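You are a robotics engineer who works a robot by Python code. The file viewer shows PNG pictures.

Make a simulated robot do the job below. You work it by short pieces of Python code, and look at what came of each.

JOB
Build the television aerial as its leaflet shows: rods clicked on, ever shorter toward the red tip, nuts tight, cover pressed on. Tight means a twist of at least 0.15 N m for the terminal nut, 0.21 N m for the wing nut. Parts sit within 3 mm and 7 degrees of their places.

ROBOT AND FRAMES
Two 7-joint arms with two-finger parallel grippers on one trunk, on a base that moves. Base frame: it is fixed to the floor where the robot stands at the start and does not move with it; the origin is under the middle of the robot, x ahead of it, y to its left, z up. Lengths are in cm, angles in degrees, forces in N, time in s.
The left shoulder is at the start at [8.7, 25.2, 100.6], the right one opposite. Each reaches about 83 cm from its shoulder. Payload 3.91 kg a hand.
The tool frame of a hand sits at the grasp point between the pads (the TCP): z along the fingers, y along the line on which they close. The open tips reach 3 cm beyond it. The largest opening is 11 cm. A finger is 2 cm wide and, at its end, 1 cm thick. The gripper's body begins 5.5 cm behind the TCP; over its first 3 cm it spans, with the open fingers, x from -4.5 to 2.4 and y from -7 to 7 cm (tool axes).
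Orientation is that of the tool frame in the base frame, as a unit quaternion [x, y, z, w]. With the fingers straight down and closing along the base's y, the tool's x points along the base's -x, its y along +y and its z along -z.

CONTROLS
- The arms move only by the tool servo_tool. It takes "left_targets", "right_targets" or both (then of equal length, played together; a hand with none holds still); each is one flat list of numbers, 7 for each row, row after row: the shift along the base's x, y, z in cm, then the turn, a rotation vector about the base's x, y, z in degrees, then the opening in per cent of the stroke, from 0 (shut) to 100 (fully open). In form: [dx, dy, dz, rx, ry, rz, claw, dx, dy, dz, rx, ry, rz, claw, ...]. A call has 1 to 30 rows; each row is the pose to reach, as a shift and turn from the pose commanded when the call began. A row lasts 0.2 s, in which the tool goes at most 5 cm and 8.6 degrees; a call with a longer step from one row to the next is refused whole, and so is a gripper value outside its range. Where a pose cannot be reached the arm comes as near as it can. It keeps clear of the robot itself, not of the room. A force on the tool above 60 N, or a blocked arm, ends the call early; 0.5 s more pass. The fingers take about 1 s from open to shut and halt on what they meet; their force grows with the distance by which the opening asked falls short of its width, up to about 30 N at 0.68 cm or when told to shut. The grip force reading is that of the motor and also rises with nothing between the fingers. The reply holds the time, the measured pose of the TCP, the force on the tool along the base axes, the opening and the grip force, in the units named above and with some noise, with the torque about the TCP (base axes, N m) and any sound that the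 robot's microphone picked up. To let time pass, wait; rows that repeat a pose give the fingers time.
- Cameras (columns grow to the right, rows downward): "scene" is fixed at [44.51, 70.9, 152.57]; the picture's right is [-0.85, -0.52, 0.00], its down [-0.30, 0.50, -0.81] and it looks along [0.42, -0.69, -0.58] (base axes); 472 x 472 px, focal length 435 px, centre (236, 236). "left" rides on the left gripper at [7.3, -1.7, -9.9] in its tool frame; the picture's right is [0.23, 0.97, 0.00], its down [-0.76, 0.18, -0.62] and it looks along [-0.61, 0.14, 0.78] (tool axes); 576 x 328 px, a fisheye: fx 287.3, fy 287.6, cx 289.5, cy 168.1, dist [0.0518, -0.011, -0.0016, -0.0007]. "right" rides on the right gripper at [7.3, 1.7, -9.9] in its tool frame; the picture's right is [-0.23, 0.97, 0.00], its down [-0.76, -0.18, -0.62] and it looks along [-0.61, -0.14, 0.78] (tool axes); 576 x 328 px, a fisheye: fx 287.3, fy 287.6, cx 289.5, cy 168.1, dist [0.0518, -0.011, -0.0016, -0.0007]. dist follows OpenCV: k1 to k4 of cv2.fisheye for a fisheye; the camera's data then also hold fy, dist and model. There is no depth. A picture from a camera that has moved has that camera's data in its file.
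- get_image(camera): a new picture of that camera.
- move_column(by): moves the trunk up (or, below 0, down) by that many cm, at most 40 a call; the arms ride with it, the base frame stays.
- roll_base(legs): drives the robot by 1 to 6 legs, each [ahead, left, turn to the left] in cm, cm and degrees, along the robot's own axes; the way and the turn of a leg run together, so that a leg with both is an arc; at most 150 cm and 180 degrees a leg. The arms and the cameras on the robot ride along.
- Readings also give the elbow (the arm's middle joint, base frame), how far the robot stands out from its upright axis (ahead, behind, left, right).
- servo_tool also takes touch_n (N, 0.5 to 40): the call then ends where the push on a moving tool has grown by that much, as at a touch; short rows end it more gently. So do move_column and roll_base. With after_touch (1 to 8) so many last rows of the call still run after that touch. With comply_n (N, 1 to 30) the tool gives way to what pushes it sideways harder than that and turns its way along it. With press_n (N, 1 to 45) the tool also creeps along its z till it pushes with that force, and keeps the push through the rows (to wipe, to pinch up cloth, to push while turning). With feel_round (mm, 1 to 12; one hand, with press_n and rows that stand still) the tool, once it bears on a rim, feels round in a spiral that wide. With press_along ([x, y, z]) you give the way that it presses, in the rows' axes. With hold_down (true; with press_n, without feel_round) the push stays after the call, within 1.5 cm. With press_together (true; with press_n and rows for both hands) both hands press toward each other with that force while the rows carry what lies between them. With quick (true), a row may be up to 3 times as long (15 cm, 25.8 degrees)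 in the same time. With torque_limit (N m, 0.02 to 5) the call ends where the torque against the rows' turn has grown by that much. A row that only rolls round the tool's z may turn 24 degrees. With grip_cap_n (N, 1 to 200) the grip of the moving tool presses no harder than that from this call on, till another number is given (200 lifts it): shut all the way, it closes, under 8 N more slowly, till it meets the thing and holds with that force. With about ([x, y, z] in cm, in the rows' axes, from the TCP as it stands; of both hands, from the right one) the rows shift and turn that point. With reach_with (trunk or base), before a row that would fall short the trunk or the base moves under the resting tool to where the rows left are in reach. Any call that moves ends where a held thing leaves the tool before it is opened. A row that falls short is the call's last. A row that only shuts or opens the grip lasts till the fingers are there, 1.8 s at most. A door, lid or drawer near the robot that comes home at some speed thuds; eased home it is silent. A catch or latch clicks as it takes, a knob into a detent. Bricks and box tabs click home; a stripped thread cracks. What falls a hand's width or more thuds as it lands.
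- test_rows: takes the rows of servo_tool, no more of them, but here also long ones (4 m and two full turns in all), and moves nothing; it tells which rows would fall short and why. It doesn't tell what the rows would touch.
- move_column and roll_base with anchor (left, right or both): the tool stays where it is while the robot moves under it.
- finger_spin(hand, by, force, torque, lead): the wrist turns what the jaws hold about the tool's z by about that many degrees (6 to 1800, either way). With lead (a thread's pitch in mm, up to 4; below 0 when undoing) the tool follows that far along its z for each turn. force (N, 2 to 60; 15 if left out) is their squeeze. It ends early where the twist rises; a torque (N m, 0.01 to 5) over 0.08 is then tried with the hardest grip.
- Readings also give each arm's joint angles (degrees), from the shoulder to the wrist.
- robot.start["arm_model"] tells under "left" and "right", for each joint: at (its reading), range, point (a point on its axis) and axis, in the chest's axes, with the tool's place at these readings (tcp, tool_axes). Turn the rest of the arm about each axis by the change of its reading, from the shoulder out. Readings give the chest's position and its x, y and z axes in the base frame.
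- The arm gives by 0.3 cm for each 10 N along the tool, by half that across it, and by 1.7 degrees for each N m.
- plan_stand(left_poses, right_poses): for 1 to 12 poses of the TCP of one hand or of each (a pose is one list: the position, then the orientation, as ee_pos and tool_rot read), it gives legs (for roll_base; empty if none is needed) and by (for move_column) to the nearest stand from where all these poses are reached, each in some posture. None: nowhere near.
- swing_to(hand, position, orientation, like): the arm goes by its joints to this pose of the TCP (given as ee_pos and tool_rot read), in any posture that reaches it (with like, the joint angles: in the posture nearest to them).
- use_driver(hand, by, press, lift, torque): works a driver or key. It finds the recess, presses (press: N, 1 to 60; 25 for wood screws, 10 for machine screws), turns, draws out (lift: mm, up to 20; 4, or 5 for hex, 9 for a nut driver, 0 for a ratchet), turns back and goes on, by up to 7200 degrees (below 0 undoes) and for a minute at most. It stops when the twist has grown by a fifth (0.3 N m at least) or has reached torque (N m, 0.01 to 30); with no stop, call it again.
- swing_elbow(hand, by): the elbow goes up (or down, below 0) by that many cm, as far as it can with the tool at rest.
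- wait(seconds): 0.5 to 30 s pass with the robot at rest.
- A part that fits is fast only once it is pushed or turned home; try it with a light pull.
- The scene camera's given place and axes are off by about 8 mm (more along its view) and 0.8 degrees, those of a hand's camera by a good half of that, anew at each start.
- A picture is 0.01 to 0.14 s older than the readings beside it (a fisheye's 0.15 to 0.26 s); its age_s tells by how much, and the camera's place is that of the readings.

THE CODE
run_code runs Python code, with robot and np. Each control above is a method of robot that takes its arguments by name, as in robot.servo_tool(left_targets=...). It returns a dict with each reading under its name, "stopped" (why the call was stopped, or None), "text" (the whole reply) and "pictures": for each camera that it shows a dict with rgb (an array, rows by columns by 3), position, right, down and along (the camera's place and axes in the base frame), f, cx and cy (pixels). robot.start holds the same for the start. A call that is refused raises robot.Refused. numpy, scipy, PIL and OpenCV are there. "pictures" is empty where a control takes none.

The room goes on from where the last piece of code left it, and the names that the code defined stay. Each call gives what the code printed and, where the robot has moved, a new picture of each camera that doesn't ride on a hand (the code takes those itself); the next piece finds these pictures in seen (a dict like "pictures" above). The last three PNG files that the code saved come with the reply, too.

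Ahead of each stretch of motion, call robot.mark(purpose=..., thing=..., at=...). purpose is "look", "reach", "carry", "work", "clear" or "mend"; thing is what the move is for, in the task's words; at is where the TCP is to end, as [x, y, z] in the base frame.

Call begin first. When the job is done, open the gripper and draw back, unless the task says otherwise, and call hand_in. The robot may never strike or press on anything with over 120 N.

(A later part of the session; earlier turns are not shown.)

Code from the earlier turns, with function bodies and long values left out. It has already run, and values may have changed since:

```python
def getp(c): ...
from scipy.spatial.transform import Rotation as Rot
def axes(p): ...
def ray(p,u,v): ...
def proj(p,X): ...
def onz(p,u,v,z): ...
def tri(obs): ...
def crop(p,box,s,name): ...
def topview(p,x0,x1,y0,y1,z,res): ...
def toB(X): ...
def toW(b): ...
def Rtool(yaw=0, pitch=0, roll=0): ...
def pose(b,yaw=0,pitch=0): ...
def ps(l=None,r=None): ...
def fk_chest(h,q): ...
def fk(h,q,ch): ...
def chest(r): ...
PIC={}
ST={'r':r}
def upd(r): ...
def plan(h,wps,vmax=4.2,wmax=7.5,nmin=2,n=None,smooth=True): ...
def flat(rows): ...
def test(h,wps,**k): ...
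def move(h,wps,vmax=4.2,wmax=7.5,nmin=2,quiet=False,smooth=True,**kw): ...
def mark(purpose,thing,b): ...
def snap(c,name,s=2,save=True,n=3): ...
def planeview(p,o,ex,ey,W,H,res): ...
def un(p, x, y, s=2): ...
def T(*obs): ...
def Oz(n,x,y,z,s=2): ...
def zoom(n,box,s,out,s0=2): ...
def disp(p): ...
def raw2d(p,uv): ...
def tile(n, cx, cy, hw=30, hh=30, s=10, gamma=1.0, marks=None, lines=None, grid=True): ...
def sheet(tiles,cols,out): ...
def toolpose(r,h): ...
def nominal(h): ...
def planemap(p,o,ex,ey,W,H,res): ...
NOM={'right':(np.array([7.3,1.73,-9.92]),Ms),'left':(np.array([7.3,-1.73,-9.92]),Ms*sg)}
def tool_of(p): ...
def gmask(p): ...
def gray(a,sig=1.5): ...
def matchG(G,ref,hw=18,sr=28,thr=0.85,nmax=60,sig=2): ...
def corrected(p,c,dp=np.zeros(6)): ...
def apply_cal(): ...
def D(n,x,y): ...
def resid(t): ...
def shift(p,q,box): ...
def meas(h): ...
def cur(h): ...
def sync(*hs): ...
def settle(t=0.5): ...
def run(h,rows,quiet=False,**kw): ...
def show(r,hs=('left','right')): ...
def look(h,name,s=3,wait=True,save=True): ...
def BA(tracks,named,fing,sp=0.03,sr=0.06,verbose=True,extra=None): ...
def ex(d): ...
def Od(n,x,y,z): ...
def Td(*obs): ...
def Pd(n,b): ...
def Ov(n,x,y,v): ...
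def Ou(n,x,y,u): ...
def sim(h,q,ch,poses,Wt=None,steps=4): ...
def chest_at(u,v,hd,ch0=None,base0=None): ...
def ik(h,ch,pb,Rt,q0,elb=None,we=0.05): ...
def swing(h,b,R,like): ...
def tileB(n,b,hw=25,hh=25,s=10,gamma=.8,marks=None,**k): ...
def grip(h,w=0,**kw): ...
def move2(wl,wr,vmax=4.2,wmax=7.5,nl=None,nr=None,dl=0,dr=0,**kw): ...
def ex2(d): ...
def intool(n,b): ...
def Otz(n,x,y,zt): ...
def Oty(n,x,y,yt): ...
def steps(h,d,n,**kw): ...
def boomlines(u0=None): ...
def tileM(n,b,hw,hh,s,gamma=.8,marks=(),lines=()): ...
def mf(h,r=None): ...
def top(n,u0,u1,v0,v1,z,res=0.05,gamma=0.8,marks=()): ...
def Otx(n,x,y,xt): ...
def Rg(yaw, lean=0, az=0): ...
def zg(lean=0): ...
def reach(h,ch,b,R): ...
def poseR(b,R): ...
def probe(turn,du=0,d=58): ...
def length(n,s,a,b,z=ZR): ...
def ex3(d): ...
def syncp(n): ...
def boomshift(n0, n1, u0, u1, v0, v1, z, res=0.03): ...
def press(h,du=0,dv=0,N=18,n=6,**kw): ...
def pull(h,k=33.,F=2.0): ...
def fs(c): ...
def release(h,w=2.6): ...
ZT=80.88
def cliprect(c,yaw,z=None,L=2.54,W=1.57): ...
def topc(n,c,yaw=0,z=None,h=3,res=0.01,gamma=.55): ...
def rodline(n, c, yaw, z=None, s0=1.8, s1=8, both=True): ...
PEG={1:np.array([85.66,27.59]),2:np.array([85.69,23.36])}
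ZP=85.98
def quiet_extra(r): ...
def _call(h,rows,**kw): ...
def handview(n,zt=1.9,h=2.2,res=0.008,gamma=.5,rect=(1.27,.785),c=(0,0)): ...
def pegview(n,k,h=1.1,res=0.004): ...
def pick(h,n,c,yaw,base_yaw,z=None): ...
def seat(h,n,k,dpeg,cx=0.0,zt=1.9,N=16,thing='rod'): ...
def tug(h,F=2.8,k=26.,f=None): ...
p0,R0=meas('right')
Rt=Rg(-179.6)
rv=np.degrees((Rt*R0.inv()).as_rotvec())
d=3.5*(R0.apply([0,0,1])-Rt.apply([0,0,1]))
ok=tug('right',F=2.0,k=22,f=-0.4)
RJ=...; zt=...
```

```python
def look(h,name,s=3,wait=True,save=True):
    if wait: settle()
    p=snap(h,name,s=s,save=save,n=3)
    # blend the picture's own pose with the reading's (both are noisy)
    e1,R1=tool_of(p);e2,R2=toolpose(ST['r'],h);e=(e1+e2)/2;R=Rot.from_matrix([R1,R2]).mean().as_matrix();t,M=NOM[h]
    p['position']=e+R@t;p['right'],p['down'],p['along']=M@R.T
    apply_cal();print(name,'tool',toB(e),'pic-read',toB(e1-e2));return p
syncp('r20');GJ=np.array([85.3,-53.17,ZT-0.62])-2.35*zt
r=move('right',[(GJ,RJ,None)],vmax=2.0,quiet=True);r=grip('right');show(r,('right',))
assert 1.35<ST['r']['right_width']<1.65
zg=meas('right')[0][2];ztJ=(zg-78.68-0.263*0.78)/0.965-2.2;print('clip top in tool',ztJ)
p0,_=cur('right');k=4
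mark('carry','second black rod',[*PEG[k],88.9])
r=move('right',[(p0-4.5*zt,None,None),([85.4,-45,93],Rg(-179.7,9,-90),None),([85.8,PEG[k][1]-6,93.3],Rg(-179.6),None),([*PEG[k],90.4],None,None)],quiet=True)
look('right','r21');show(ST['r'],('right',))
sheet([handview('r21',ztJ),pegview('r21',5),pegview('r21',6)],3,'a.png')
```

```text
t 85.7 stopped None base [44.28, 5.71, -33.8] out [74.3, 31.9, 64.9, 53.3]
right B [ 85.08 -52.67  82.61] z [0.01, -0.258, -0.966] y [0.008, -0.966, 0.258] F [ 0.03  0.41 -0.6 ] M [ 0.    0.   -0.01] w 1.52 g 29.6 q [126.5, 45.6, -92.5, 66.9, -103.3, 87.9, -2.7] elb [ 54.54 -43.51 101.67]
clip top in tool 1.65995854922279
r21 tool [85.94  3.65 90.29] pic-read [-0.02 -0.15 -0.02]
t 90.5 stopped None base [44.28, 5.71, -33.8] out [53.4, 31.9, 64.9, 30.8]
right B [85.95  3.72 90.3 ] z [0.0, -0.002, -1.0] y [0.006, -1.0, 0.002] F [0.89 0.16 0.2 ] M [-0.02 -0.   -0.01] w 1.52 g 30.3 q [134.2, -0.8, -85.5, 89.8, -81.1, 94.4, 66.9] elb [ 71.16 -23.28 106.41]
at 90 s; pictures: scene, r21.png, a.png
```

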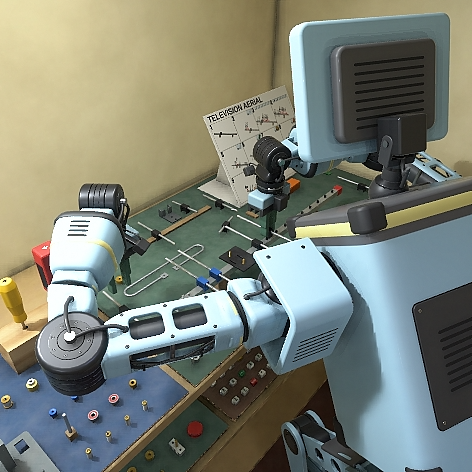

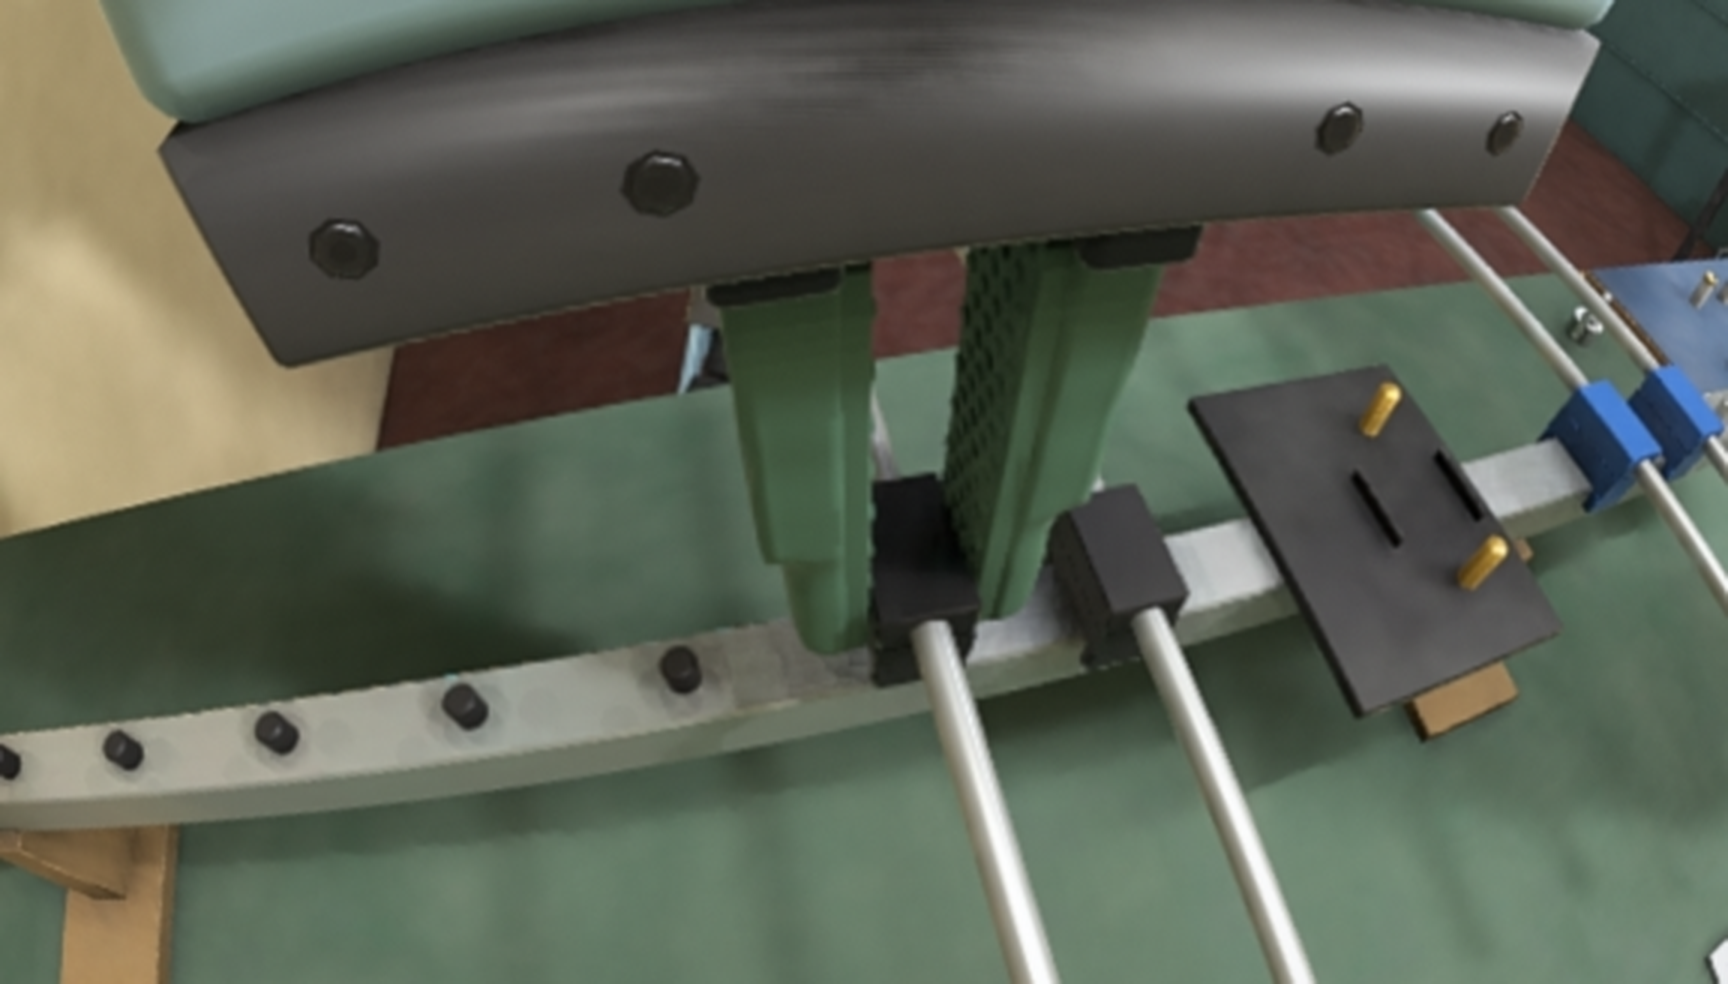

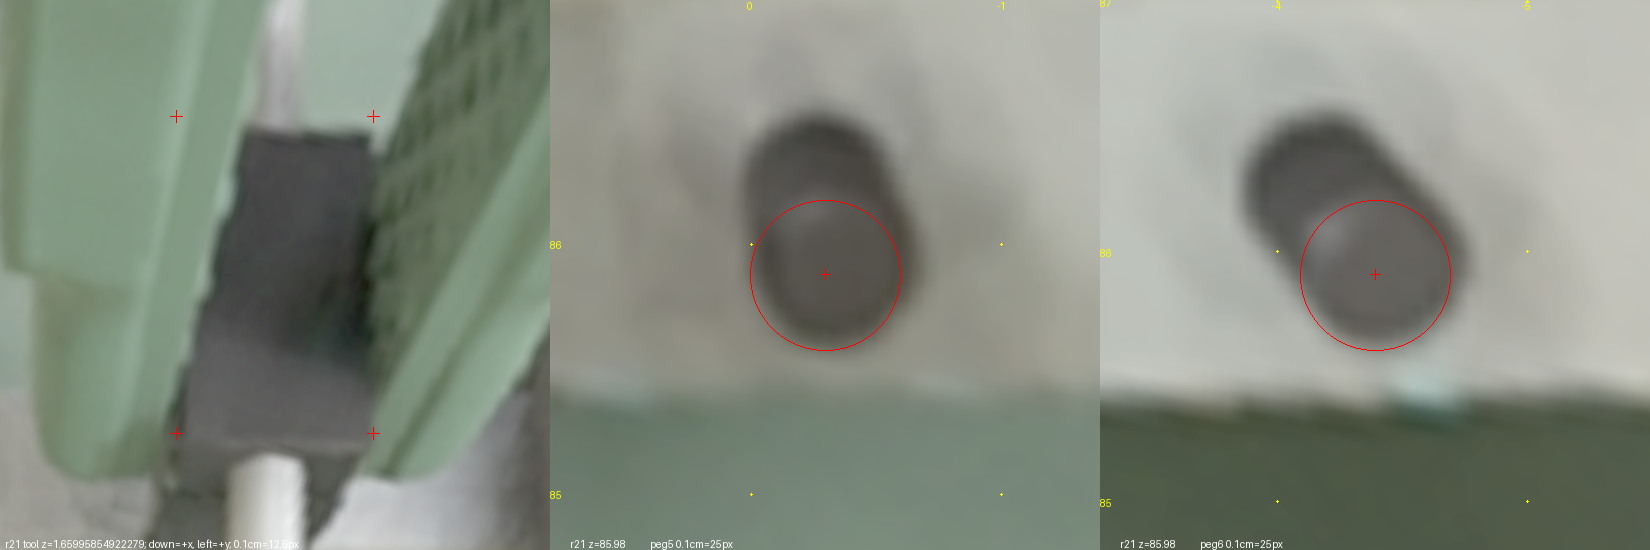

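```python
def seat(h,n,k,dpeg,cx=0.0,zt=1.9,N=16,thing='rod'):
    e,R=tool_of(PIC[n]);clip=toB(e+R@np.array([cx,0,zt+1.6]));tgt=PEG[k]+np.array(dpeg)
    d=np.r_[tgt-clip[:2],ZP+0.3-clip[2]];print('corr',d)
    mark('work',thing,[*PEG[k],87.0+zt])
    dw=toW(d);run(h,[list(dw*np.array([1,1,.45]))+[0,0,0,0],list(dw*np.array([1,1,.9]))+[0,0,0,0],list(dw)+[0,0,0,0]],quiet=True)
    r=run(h,[[0,0,0,0,0,0,0]]*4,press_n=N,feel_round=2)
    ok='snap' in r['text'] and 'pop' not in r['text'];print('clip top',meas(h)[0][2]-zt,'meanF',mf(h),'OK' if ok else 'NO SNAP');return ok
ok=seat('right','r21',4,(0.07,-0.05),cx=0.13,zt=1.66,thing='second black rod')
```

```text
corr [-0.15  0.11 -0.75]
>> ['the right tool went since the first touch: [0.01, 0.0, -0.08]', 'heard: snap', 'stopped in row 4 (right hand): it sank and bears again, or is held from two sides; the commanded pose is now the measured one']
t 93.4 stopped stopped in row 4 (right hand): it sank and bears again, or is held from two sides; the commanded pose is now the measured one base [44.28, 5.71, -33.8] out [53.2, 31.9, 64.9, 30.8]
right B [85.79  3.82 88.65] z [0.008, 0.001, -1.0] y [0.006, -1.0, -0.001] F [ 0.25 -0.26  0.  ] M [ 0.07  0.   -0.04] w 1.52 g 30.2 q [132.6, -0.5, -86.7, 91.1, -82.8, 92.8, 67.7] elb [ 71.62 -23.79 105.64]
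clip top 86.99000000000001 meanF [-0.04 -0.45  4.91] OK
at 93 s; pictures: scene
```

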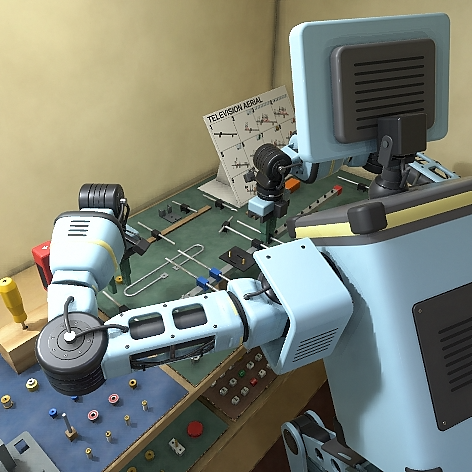

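```python
ok=tug('right',F=1.8,k=26,f=0);print(ok)
```

```text
tug [ 0.23 -0.46 -0.05] rose 0.0 z 88.65
False
at 94 s; pictures: scene
```

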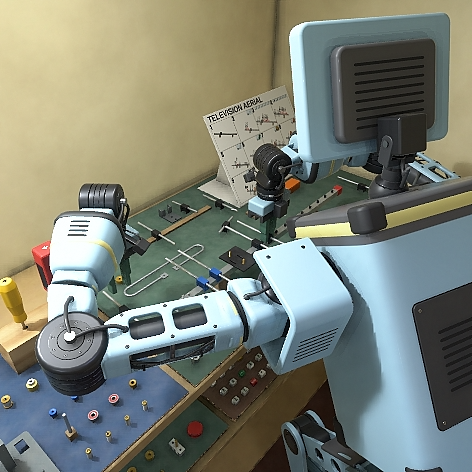

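```python
ok=tug('right',F=1.8,k=26,f=0);print(ok);show(ST['r'],('right',))
```

```text
tug [ 0.29 -0.27 -2.51] rose 0.0 z 88.65
True
t 94.7 stopped None base [44.28, 5.71, -33.8] out [53.2, 31.9, 64.9, 30.7]
right B [85.8   3.82 88.65] z [0.004, 0.0, -1.0] y [0.006, -1.0, -0.0] F [-0.3   0.56 -3.3 ] M [0.04 0.01 0.02] w 1.52 g 30.5 q [132.6, -0.5, -86.7, 91.2, -82.7, 92.8, 67.7] elb [ 71.62 -23.79 105.64]
at 95 s; pictures: scene
```

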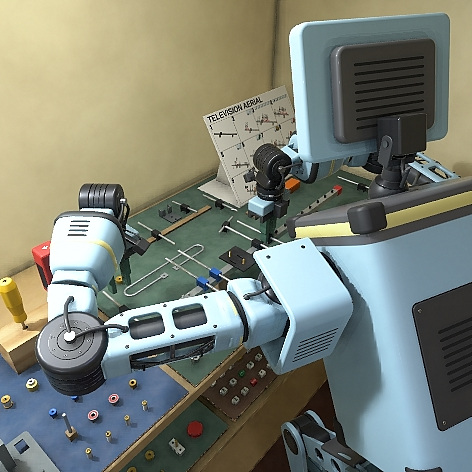

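```python
mark('clear','second black rod',[*PEG[4],93]);release('right');p0,_=cur('right')
cI=[84.9,-47.58]
mark('reach','third black rod',[*cI,82.76])
r=move('right',[(p0+[0,0,3.5],None,None),([85.7,-4,93],None,None),([85,-41,92.5],None,None),([*cI,87.5],Rg(-179.5),None)],quiet=True)
look('right','r22',2);show(ST['r'],('right',))
sheet([topc('r22',cI,0.5)],1,'a.png');print(rodline('r22',cI,0))
```

```text
r22 tool [ 85.08 -47.7   87.52] pic-read [ 0.03 -0.01  0.06]
t 99.8 stopped None base [44.28, 5.71, -33.8] out [73.4, 31.9, 64.9, 53.3]
right B [ 85.06 -47.69  87.49] z [0.006, 0.003, -1.0] y [0.006, -1.0, -0.002] F [-0.23  0.16  0.8 ] M [ 0.    0.03 -0.01] w 2.64 g 0.1 q [127.1, 45.1, -83.9, 66.2, -91.6, 97.2, -3.3] elb [ 54.39 -43.61 102.63]
(np.float64(0.0), np.float64(0.67), 17, (np.float64(1.8), np.float64(5.799999999999996)))
at 100 s; pictures: scene, r22.png, a.png
```

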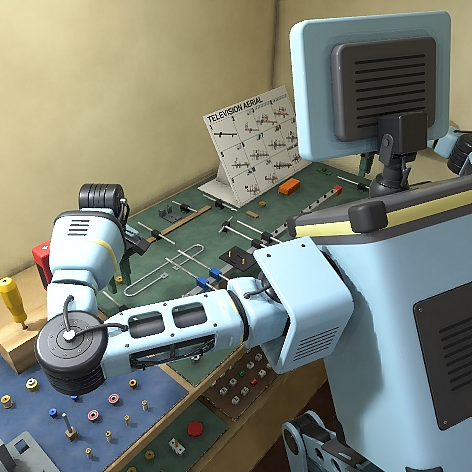

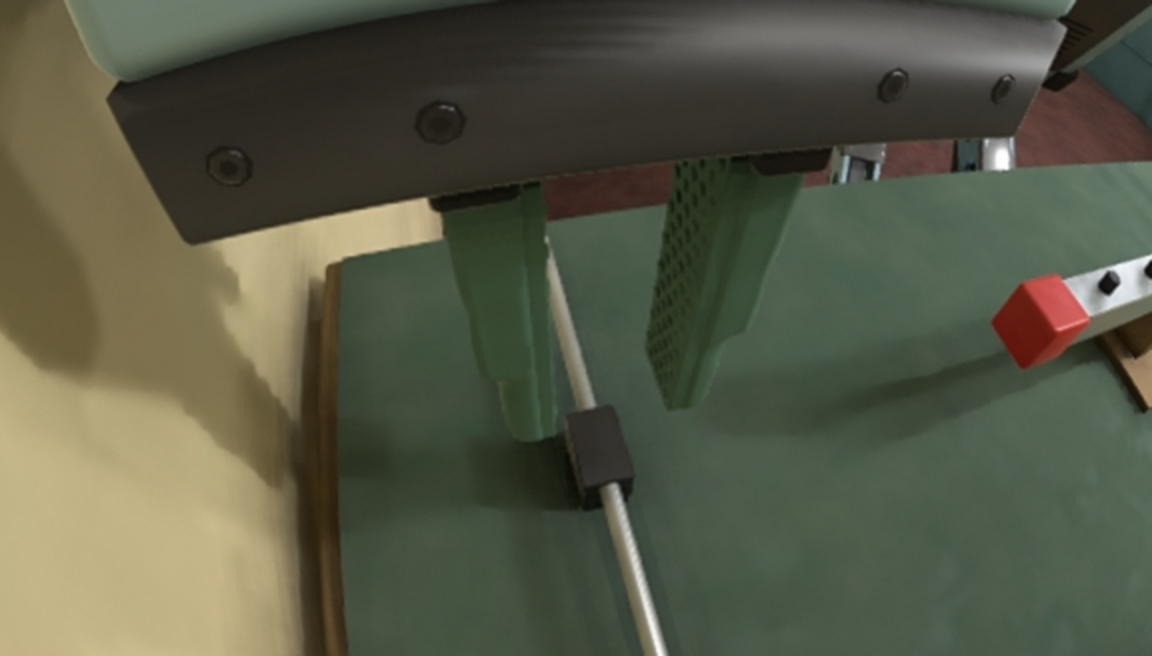

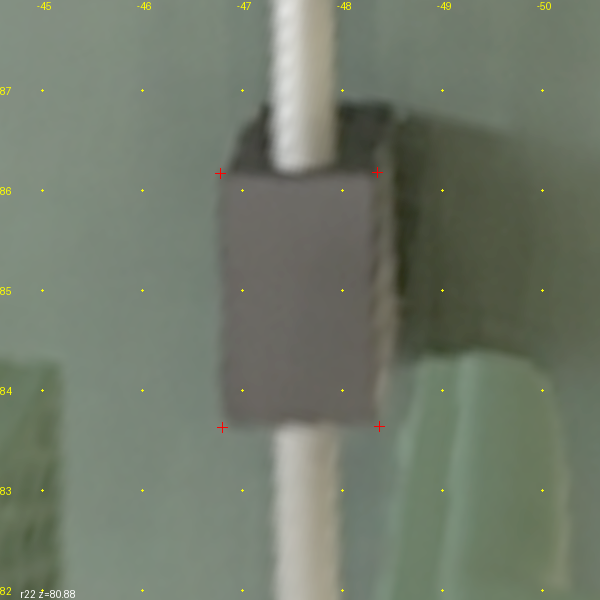

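```python
r=pick('right','r22',[84.9,-47.57],0.6,-180)
assert 1.35<ST['r']['right_width']<1.65
ztc=meas('right')[0][2]-ZT;p0,_=cur('right');k=5
mark('carry','third black rod',[*PEG[k],88.9])
r=move('right',[(p0+[0,0,5],None,None),([85,-42,93],None,None),([85.8,PEG[k][1]-6,93.0],Rg(-179.6),None),([*PEG[k],90.5],None,None)],quiet=True)
look('right','r23',2);show(ST['r'],('right',));print(ztc)
sheet([handview('r23',ztc),pegview('r23',6),pegview('r23',7)],3,'a.png')
```

```text
t 101.5 stopped None base [44.28, 5.71, -33.8] out [73.1, 31.9, 64.9, 53.6]
right B [ 84.81 -47.5   82.76] z [-0.001, -0.006, -1.0] y [0.016, -1.0, 0.006] F [-0.53  0.11  0.  ] M [-0.02 -0.   -0.01] w 1.52 g 30.7 q [123.7, 46.1, -86.8, 68.4, -92.0, 91.8, -2.7] elb [ 54.23 -43.37 100.95]
r23 tool [85.75 -0.13 90.64] pic-read [ 0.19 -0.03 -0.02]
t 105.9 stopped None base [44.28, 5.71, -33.8] out [54.9, 31.9, 64.9, 31.8]
right B [85.65 -0.12 90.65] z [-0.006, -0.005, -1.0] y [0.008, -1.0, 0.004] F [-0.24 -0.96  0.4 ] M [0.01 0.05 0.01] w 1.52 g 29.6 q [132.3, 4.8, -84.1, 92.9, -82.2, 96.4, 64.5] elb [ 70.29 -26.23 105.95]
1.8800000000000097
at 106 s; pictures: scene, r23.png, a.png
```

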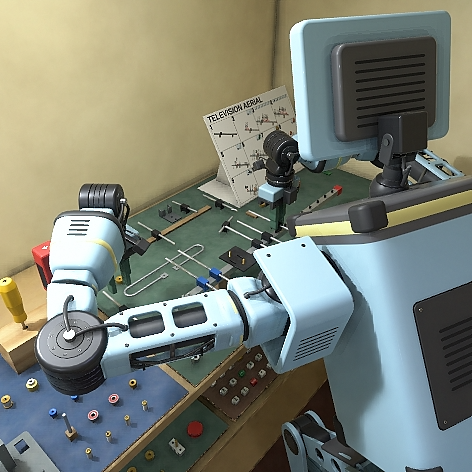

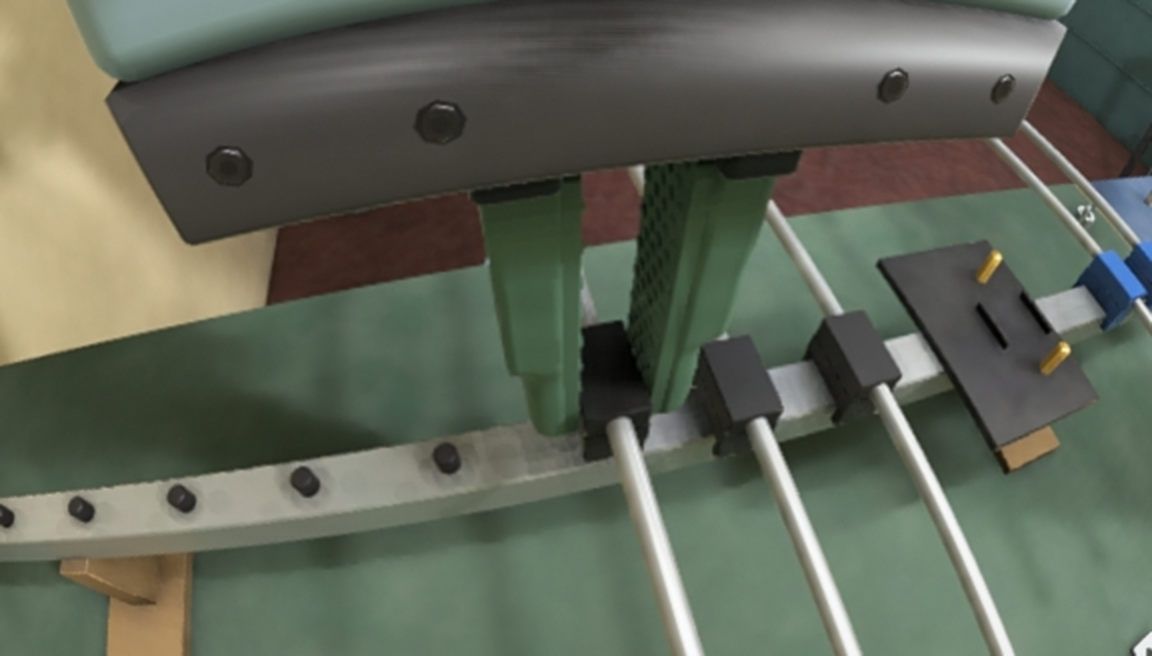

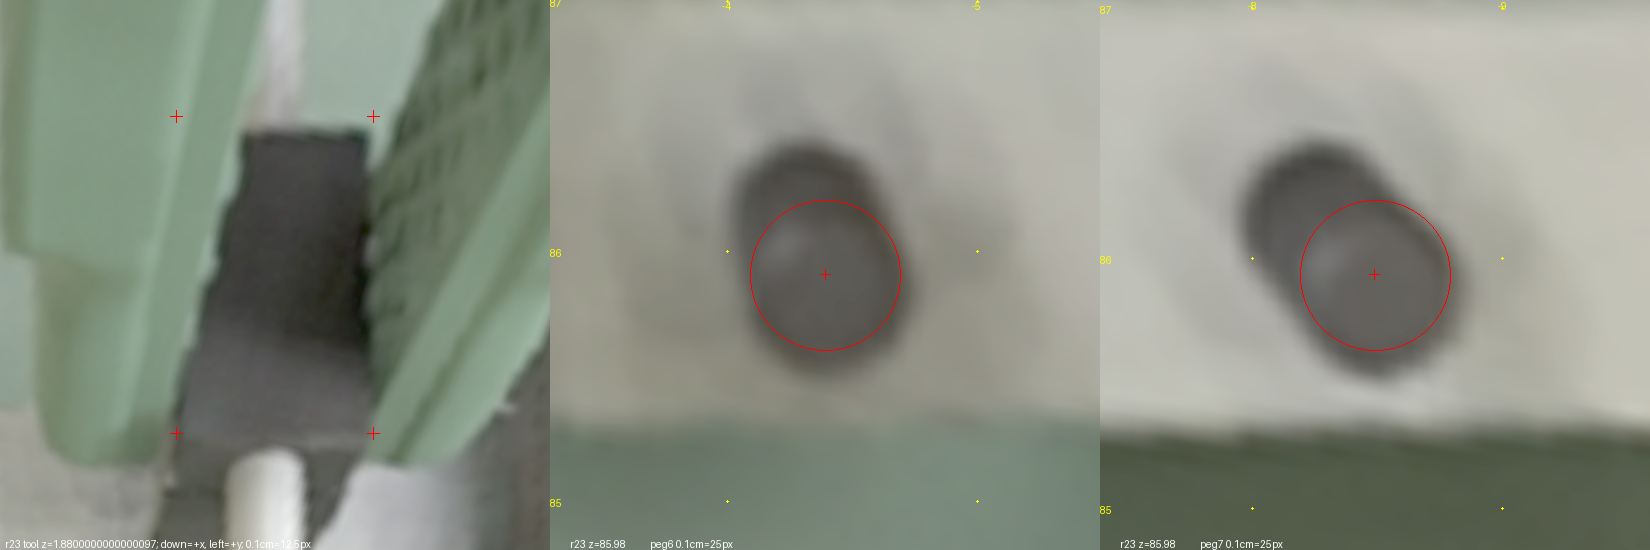

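```python
ok=seat('right','r23',5,(-0.04,-0.02),cx=0.09,zt=1.88,thing='third black rod')
if ok:
    mark('clear','third black rod',[70,-33,97]);run('right',[[0,0,0,0,0,0,2.6/11*100]],quiet=True);p0,_=cur('right')
    r=move('right',[(p0+[0,0,3.5],None,None),([83,-7,95],None,None),([70,-33,97],Rg(-190),None)])
    look('left','l24',2);sheet([topc('l24',[97.07,41.57],-1.9)],1,'a.png')
```

```text
corr [ 0.02 -0.17 -0.88]
>> ['the right tool went since the first touch: [0.03, 0.0, -0.08]', 'heard: snap', 'stopped in row 4 (right hand): it sank and bears again, or is held from two sides; the commanded pose is now the measured one']
t 108.7 stopped stopped in row 4 (right hand): it sank and bears again, or is held from two sides; the commanded pose is now the measured one base [44.28, 5.71, -33.8] out [55.0, 31.9, 64.9, 31.9]
right B [85.77 -0.33 88.86] z [-0.003, -0.006, -1.0] y [0.006, -1.0, 0.006] F [0.6  1.22 0.5 ] M [-0.04 -0.02  0.01] w 1.52 g 30.6 q [130.7, 5.2, -85.4, 93.7, -83.9, 95.1, 64.7] elb [ 70.4  -26.74 104.86]
clip top 86.98 meanF [0.48 0.09 4.44] OK
t 112.2 stopped None base [44.28, 5.71, -33.8] out [54.2, 31.9, 64.9, 60.8]
right B [ 70.08 -32.96  96.99] z [0.002, 0.006, -1.0] y [-0.172, -0.985, -0.006] F [ 0.36 -0.34  0.  ] M [0.02 0.   0.02] w 2.63 g 0.1 q [136.5, 63.5, -77.5, 116.3, -74.3, 107.5, 41.9] elb [ 44.11 -45.98 105.5 ]
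l24 tool [97.16 41.62 90.37] pic-read [ 0.14 -0.11 -0.07]
at 113 s; pictures: scene, l24.png, a.png
```

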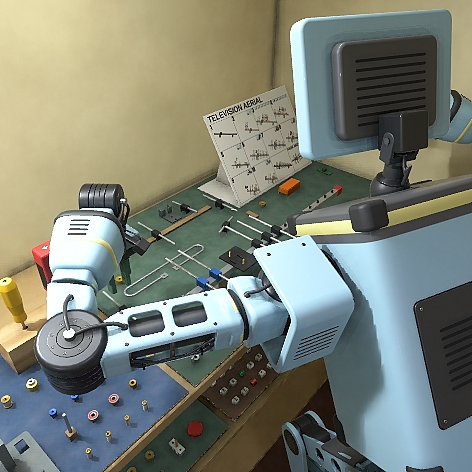

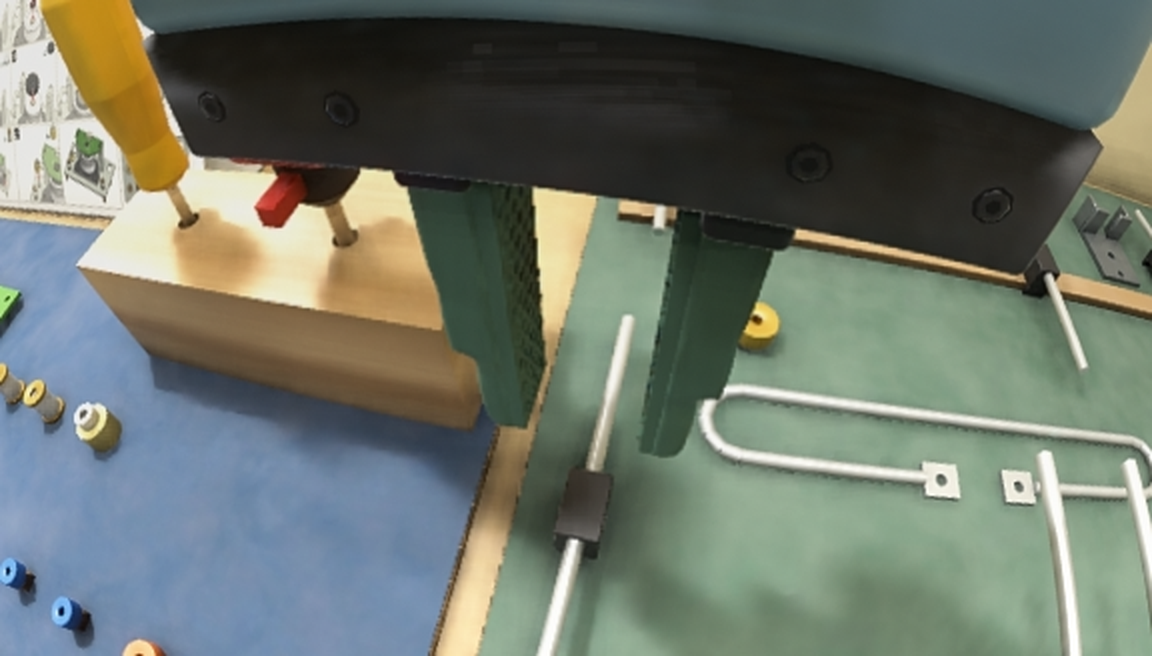

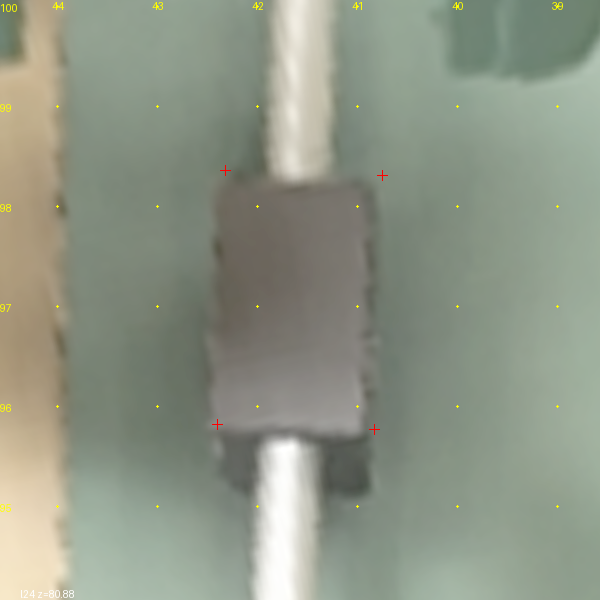

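```python
mark('reach','fourth black rod',[96.99,41.67,82.76])
r=pick('left','l24',[96.99,41.67],-1.9,0)
assert 1.35<ST['r']['left_width']<1.65
ztc=meas('left')[0][2]-ZT;p0,_=cur('left');k=6
mark('carry','fourth black rod',[*PEG[k],88.9])
r=move('left',[(p0+[0,-0.3,5],None,None),([95,35,93.5],None,None),([86.5,PEG[k][1]+5,93.5],Rg(0.4),None),([*PEG[k],90.5],None,None)],quiet=True)
look('left','l25',2);show(ST['r'],('left',));print(ztc)
sheet([handview('l25',ztc),pegview('l25',7),pegview('l25',8)],3,'a.png')
```

```text
t 114.8 stopped None base [44.28, 5.71, -33.8] out [54.2, 31.9, 65.0, 60.8]
left B [97.01 41.8  82.67] z [-0.0, 0.002, -1.0] y [0.034, 0.999, 0.002] F [-0.01 -0.51 -1.  ] M [ 0.01 -0.02  0.  ] w 1.52 g 30.1 q [127.5, 93.6, -92.4, 119.1, -90.1, 90.4, -132.7] elb [ 74.7   63.22 101.61]
l25 tool [85.93 -4.32 90.45] pic-read [-0.14 -0.    0.01]
t 119.2 stopped None base [44.28, 5.71, -33.8] out [54.2, 31.9, 37.1, 60.7]
left B [86.   -4.32 90.44] z [0.002, 0.0, -1.0] y [-0.006, 1.0, 0.0] F [-0.12  0.08 -0.4 ] M [ 0.   -0.01 -0.02] w 1.52 g 30.5 q [136.1, 16.4, -88.8, 99.9, -79.0, 92.5, -71.9] elb [ 92.38  25.59 107.82]
1.7900000000000063
at 119 s; pictures: scene, l25.png, a.png
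```

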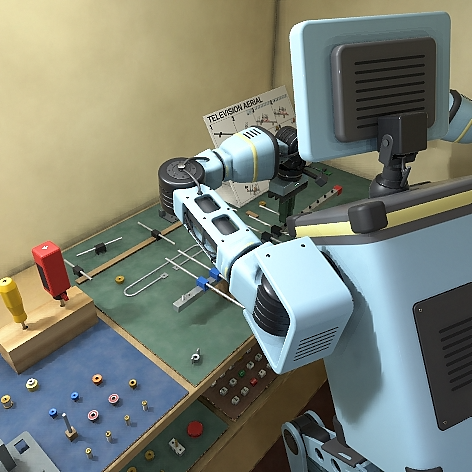

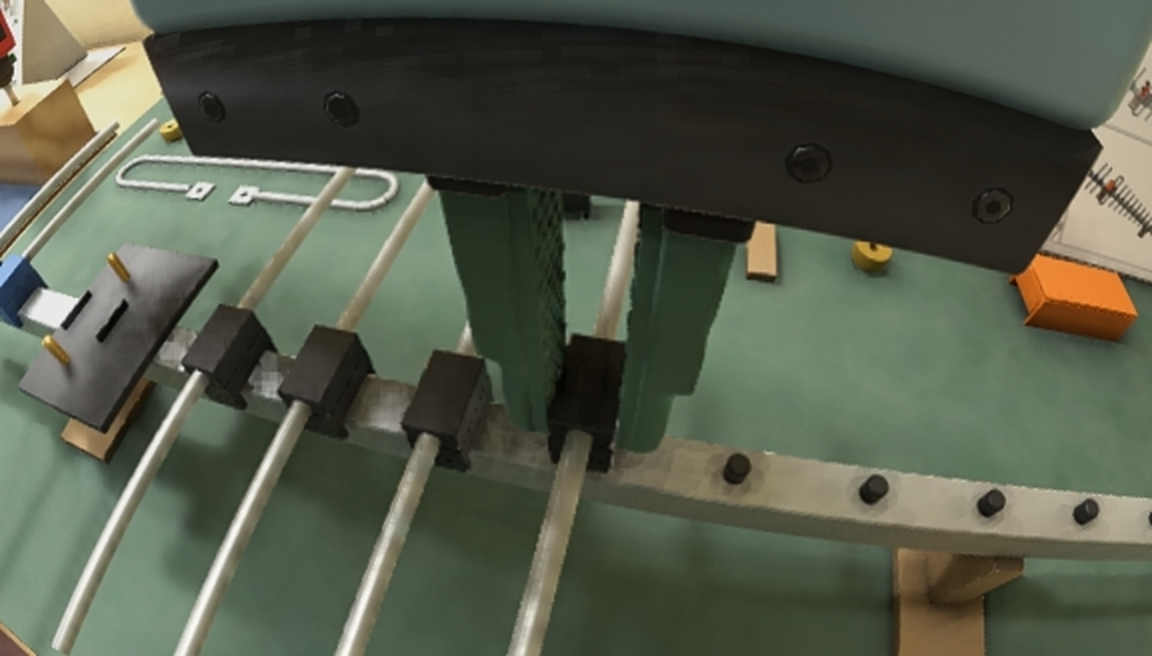

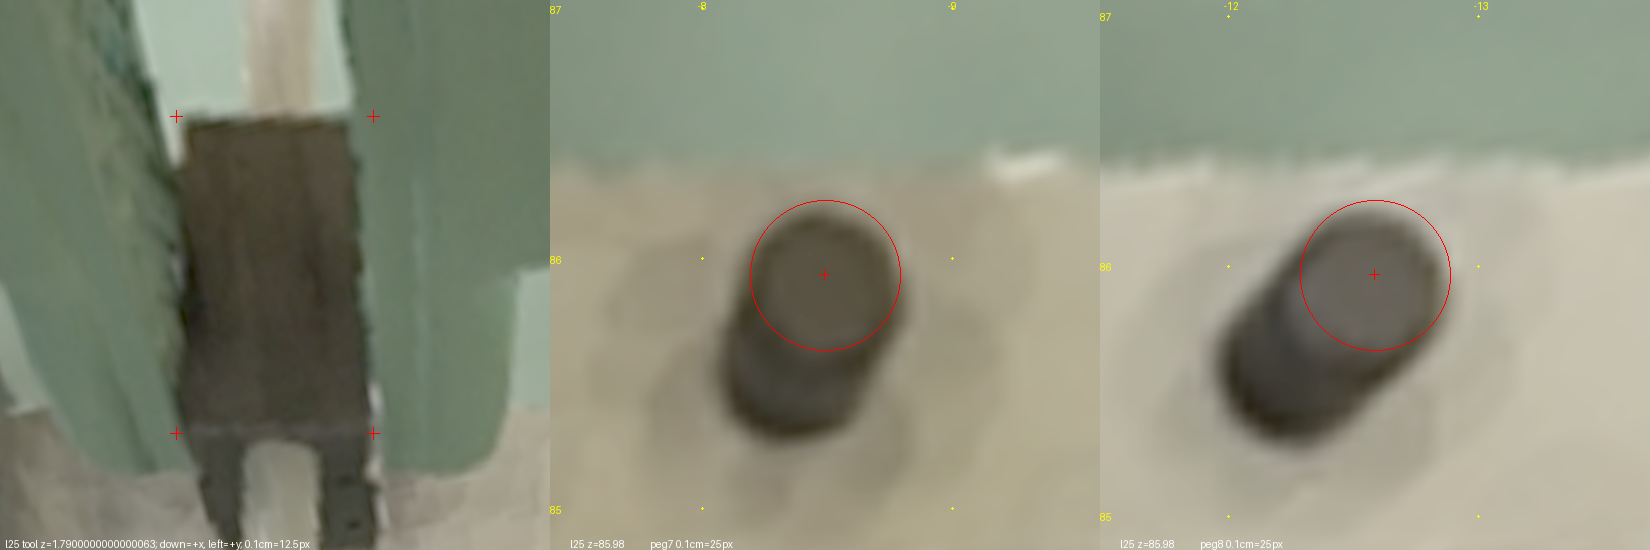

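```python
def letgo(h,w=2.6): 
    r=run(h,[[0,0,0,0,0,0,w/11*100]],quiet=True);return cur(h)[0]
ok=seat('left','l25',6,(-0.04,0.0),cx=0.0,zt=1.8,thing='fourth black rod')
if ok:
    mark('clear','fourth black rod',[*PEG[6],93]);p0=letgo('left')
    cD=[115.3,17.25];mark('reach','fifth black rod',[*cD,82.76])
    r=move('left',[(p0+[0,0,3.5],None,None),([91,-1,93.5],None,None),([112,15,91],None,None),([*cD,87.5],Rg(0),None)],quiet=True)
    look('left','l26',2);show(ST['r'],('left',));sheet([topc('l26',cD,0)],1,'a.png');print(rodline('l26',cD,0))
```

```text
corr [-0.07 -0.07 -0.77]
>> ['the left tool went since the first touch: [-0.14, 0.02, -0.69]', 'heard: snap', 'stopped in row 4 (left hand): it sank and bears again, or is held from two sides; the commanded pose is now the measured one']
t 125.1 stopped stopped in row 4 (left hand): it sank and bears again, or is held from two sides; the commanded pose is now the measured one base [44.28, 5.71, -33.8] out [54.2, 31.9, 37.2, 60.7]
left B [85.74 -4.35 88.74] z [0.003, -0.008, -1.0] y [-0.004, 1.0, -0.008] F [-1.8   2.12  0.4 ] M [0.14 0.11 0.  ] w 1.52 g 30.1 q [134.2, 16.6, -89.3, 100.9, -81.1, 91.1, -71.3] elb [ 92.45  25.73 106.32]
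clip top 86.94 meanF [ 0.9  -0.22  7.43] OK
l26 tool [115.31  17.12  87.56] pic-read [ 0.07 -0.02  0.  ]
t 129.4 stopped None base [44.28, 5.71, -33.8] out [69.9, 31.9, 50.3, 60.8]
left B [115.28  17.13  87.56] z [0.003, -0.008, -1.0] y [-0.004, 1.0, -0.008] F [-0.36  0.34 -0.4 ] M [0.02 0.   0.01] w 2.63 g 0.0 q [130.0, 39.2, -90.0, 64.8, -87.6, 94.1, -130.0] elb [ 93.16  38.82 104.08]
(np.float64(-0.23), np.float64(0.37), 15, (np.float64(-5.299999999999997), np.float64(-1.8)))
at 129 s; pictures: scene, l26.png, a.png
```

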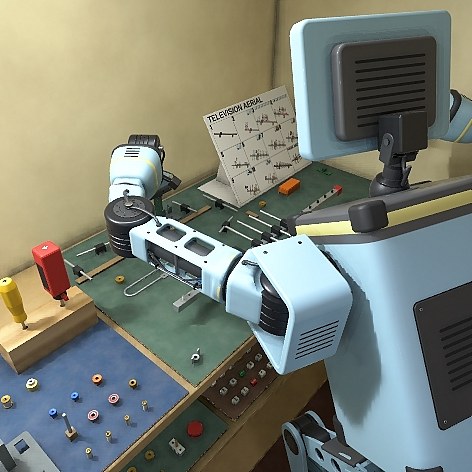

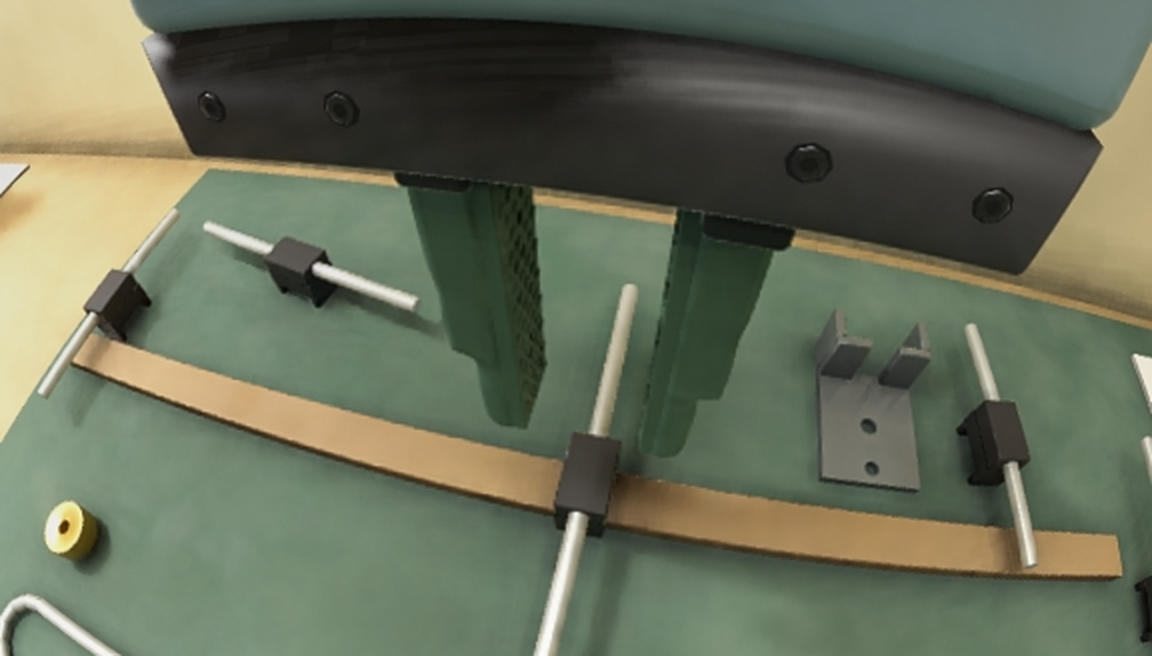

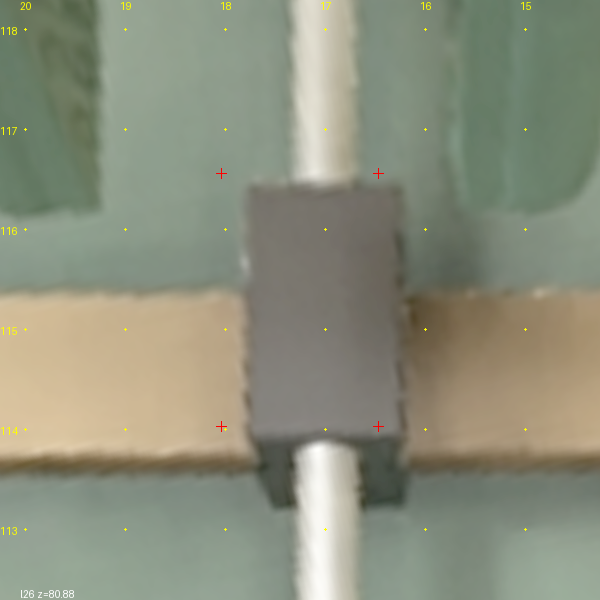

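```python
r=pick('left','l26',[115.18,17.01],0.4,0)
assert 1.35<ST['r']['left_width']<1.65
ztc=meas('left')[0][2]-ZT;p0,_=cur('left');k=7
mark('carry','fifth black rod',[*PEG[k],88.9])
r=move('left',[(p0+[0,0,4],None,None),([110,12,92.5],None,None),([89,PEG[k][1]+2,93.0],Rg(0.4),None),([*PEG[k],90.5],None,None)],quiet=True)
look('left','l27',2);show(ST['r'],('left',));print(ztc)
sheet([handview('l27',ztc),pegview('l27',8),pegview('l27',9)],3,'a.png')
```

```text
t 131.2 stopped None base [44.28, 5.71, -33.8] out [70.0, 31.9, 50.4, 60.8]
left B [115.33  17.13  82.7 ] z [-0.001, -0.006, -1.0] y [-0.006, 1.0, -0.006] F [-1.02  0.02  0.6 ] M [ 0.   -0.02 -0.02] w 1.53 g 29.7 q [125.5, 39.2, -90.7, 65.2, -89.2, 89.8, -129.7] elb [ 93.29  38.53 101.69]
l27 tool [86.   -8.47 90.5 ] pic-read [-0.12  0.02 -0.05]
t 135.0 stopped None base [44.28, 5.71, -33.8] out [54.2, 31.9, 33.4, 60.7]
left B [86.06 -8.48 90.53] z [-0.005, 0.006, -1.0] y [-0.006, 1.0, 0.006] F [ 0.22 -0.67  0.2 ] M [ 0.    0.   -0.02] w 1.53 g 29.9 q [135.0, 9.5, -88.1, 90.4, -79.8, 93.6, -74.3] elb [ 91.52  21.58 107.44]
1.8200000000000074
at 135 s; pictures: scene, l27.png, a.png
```

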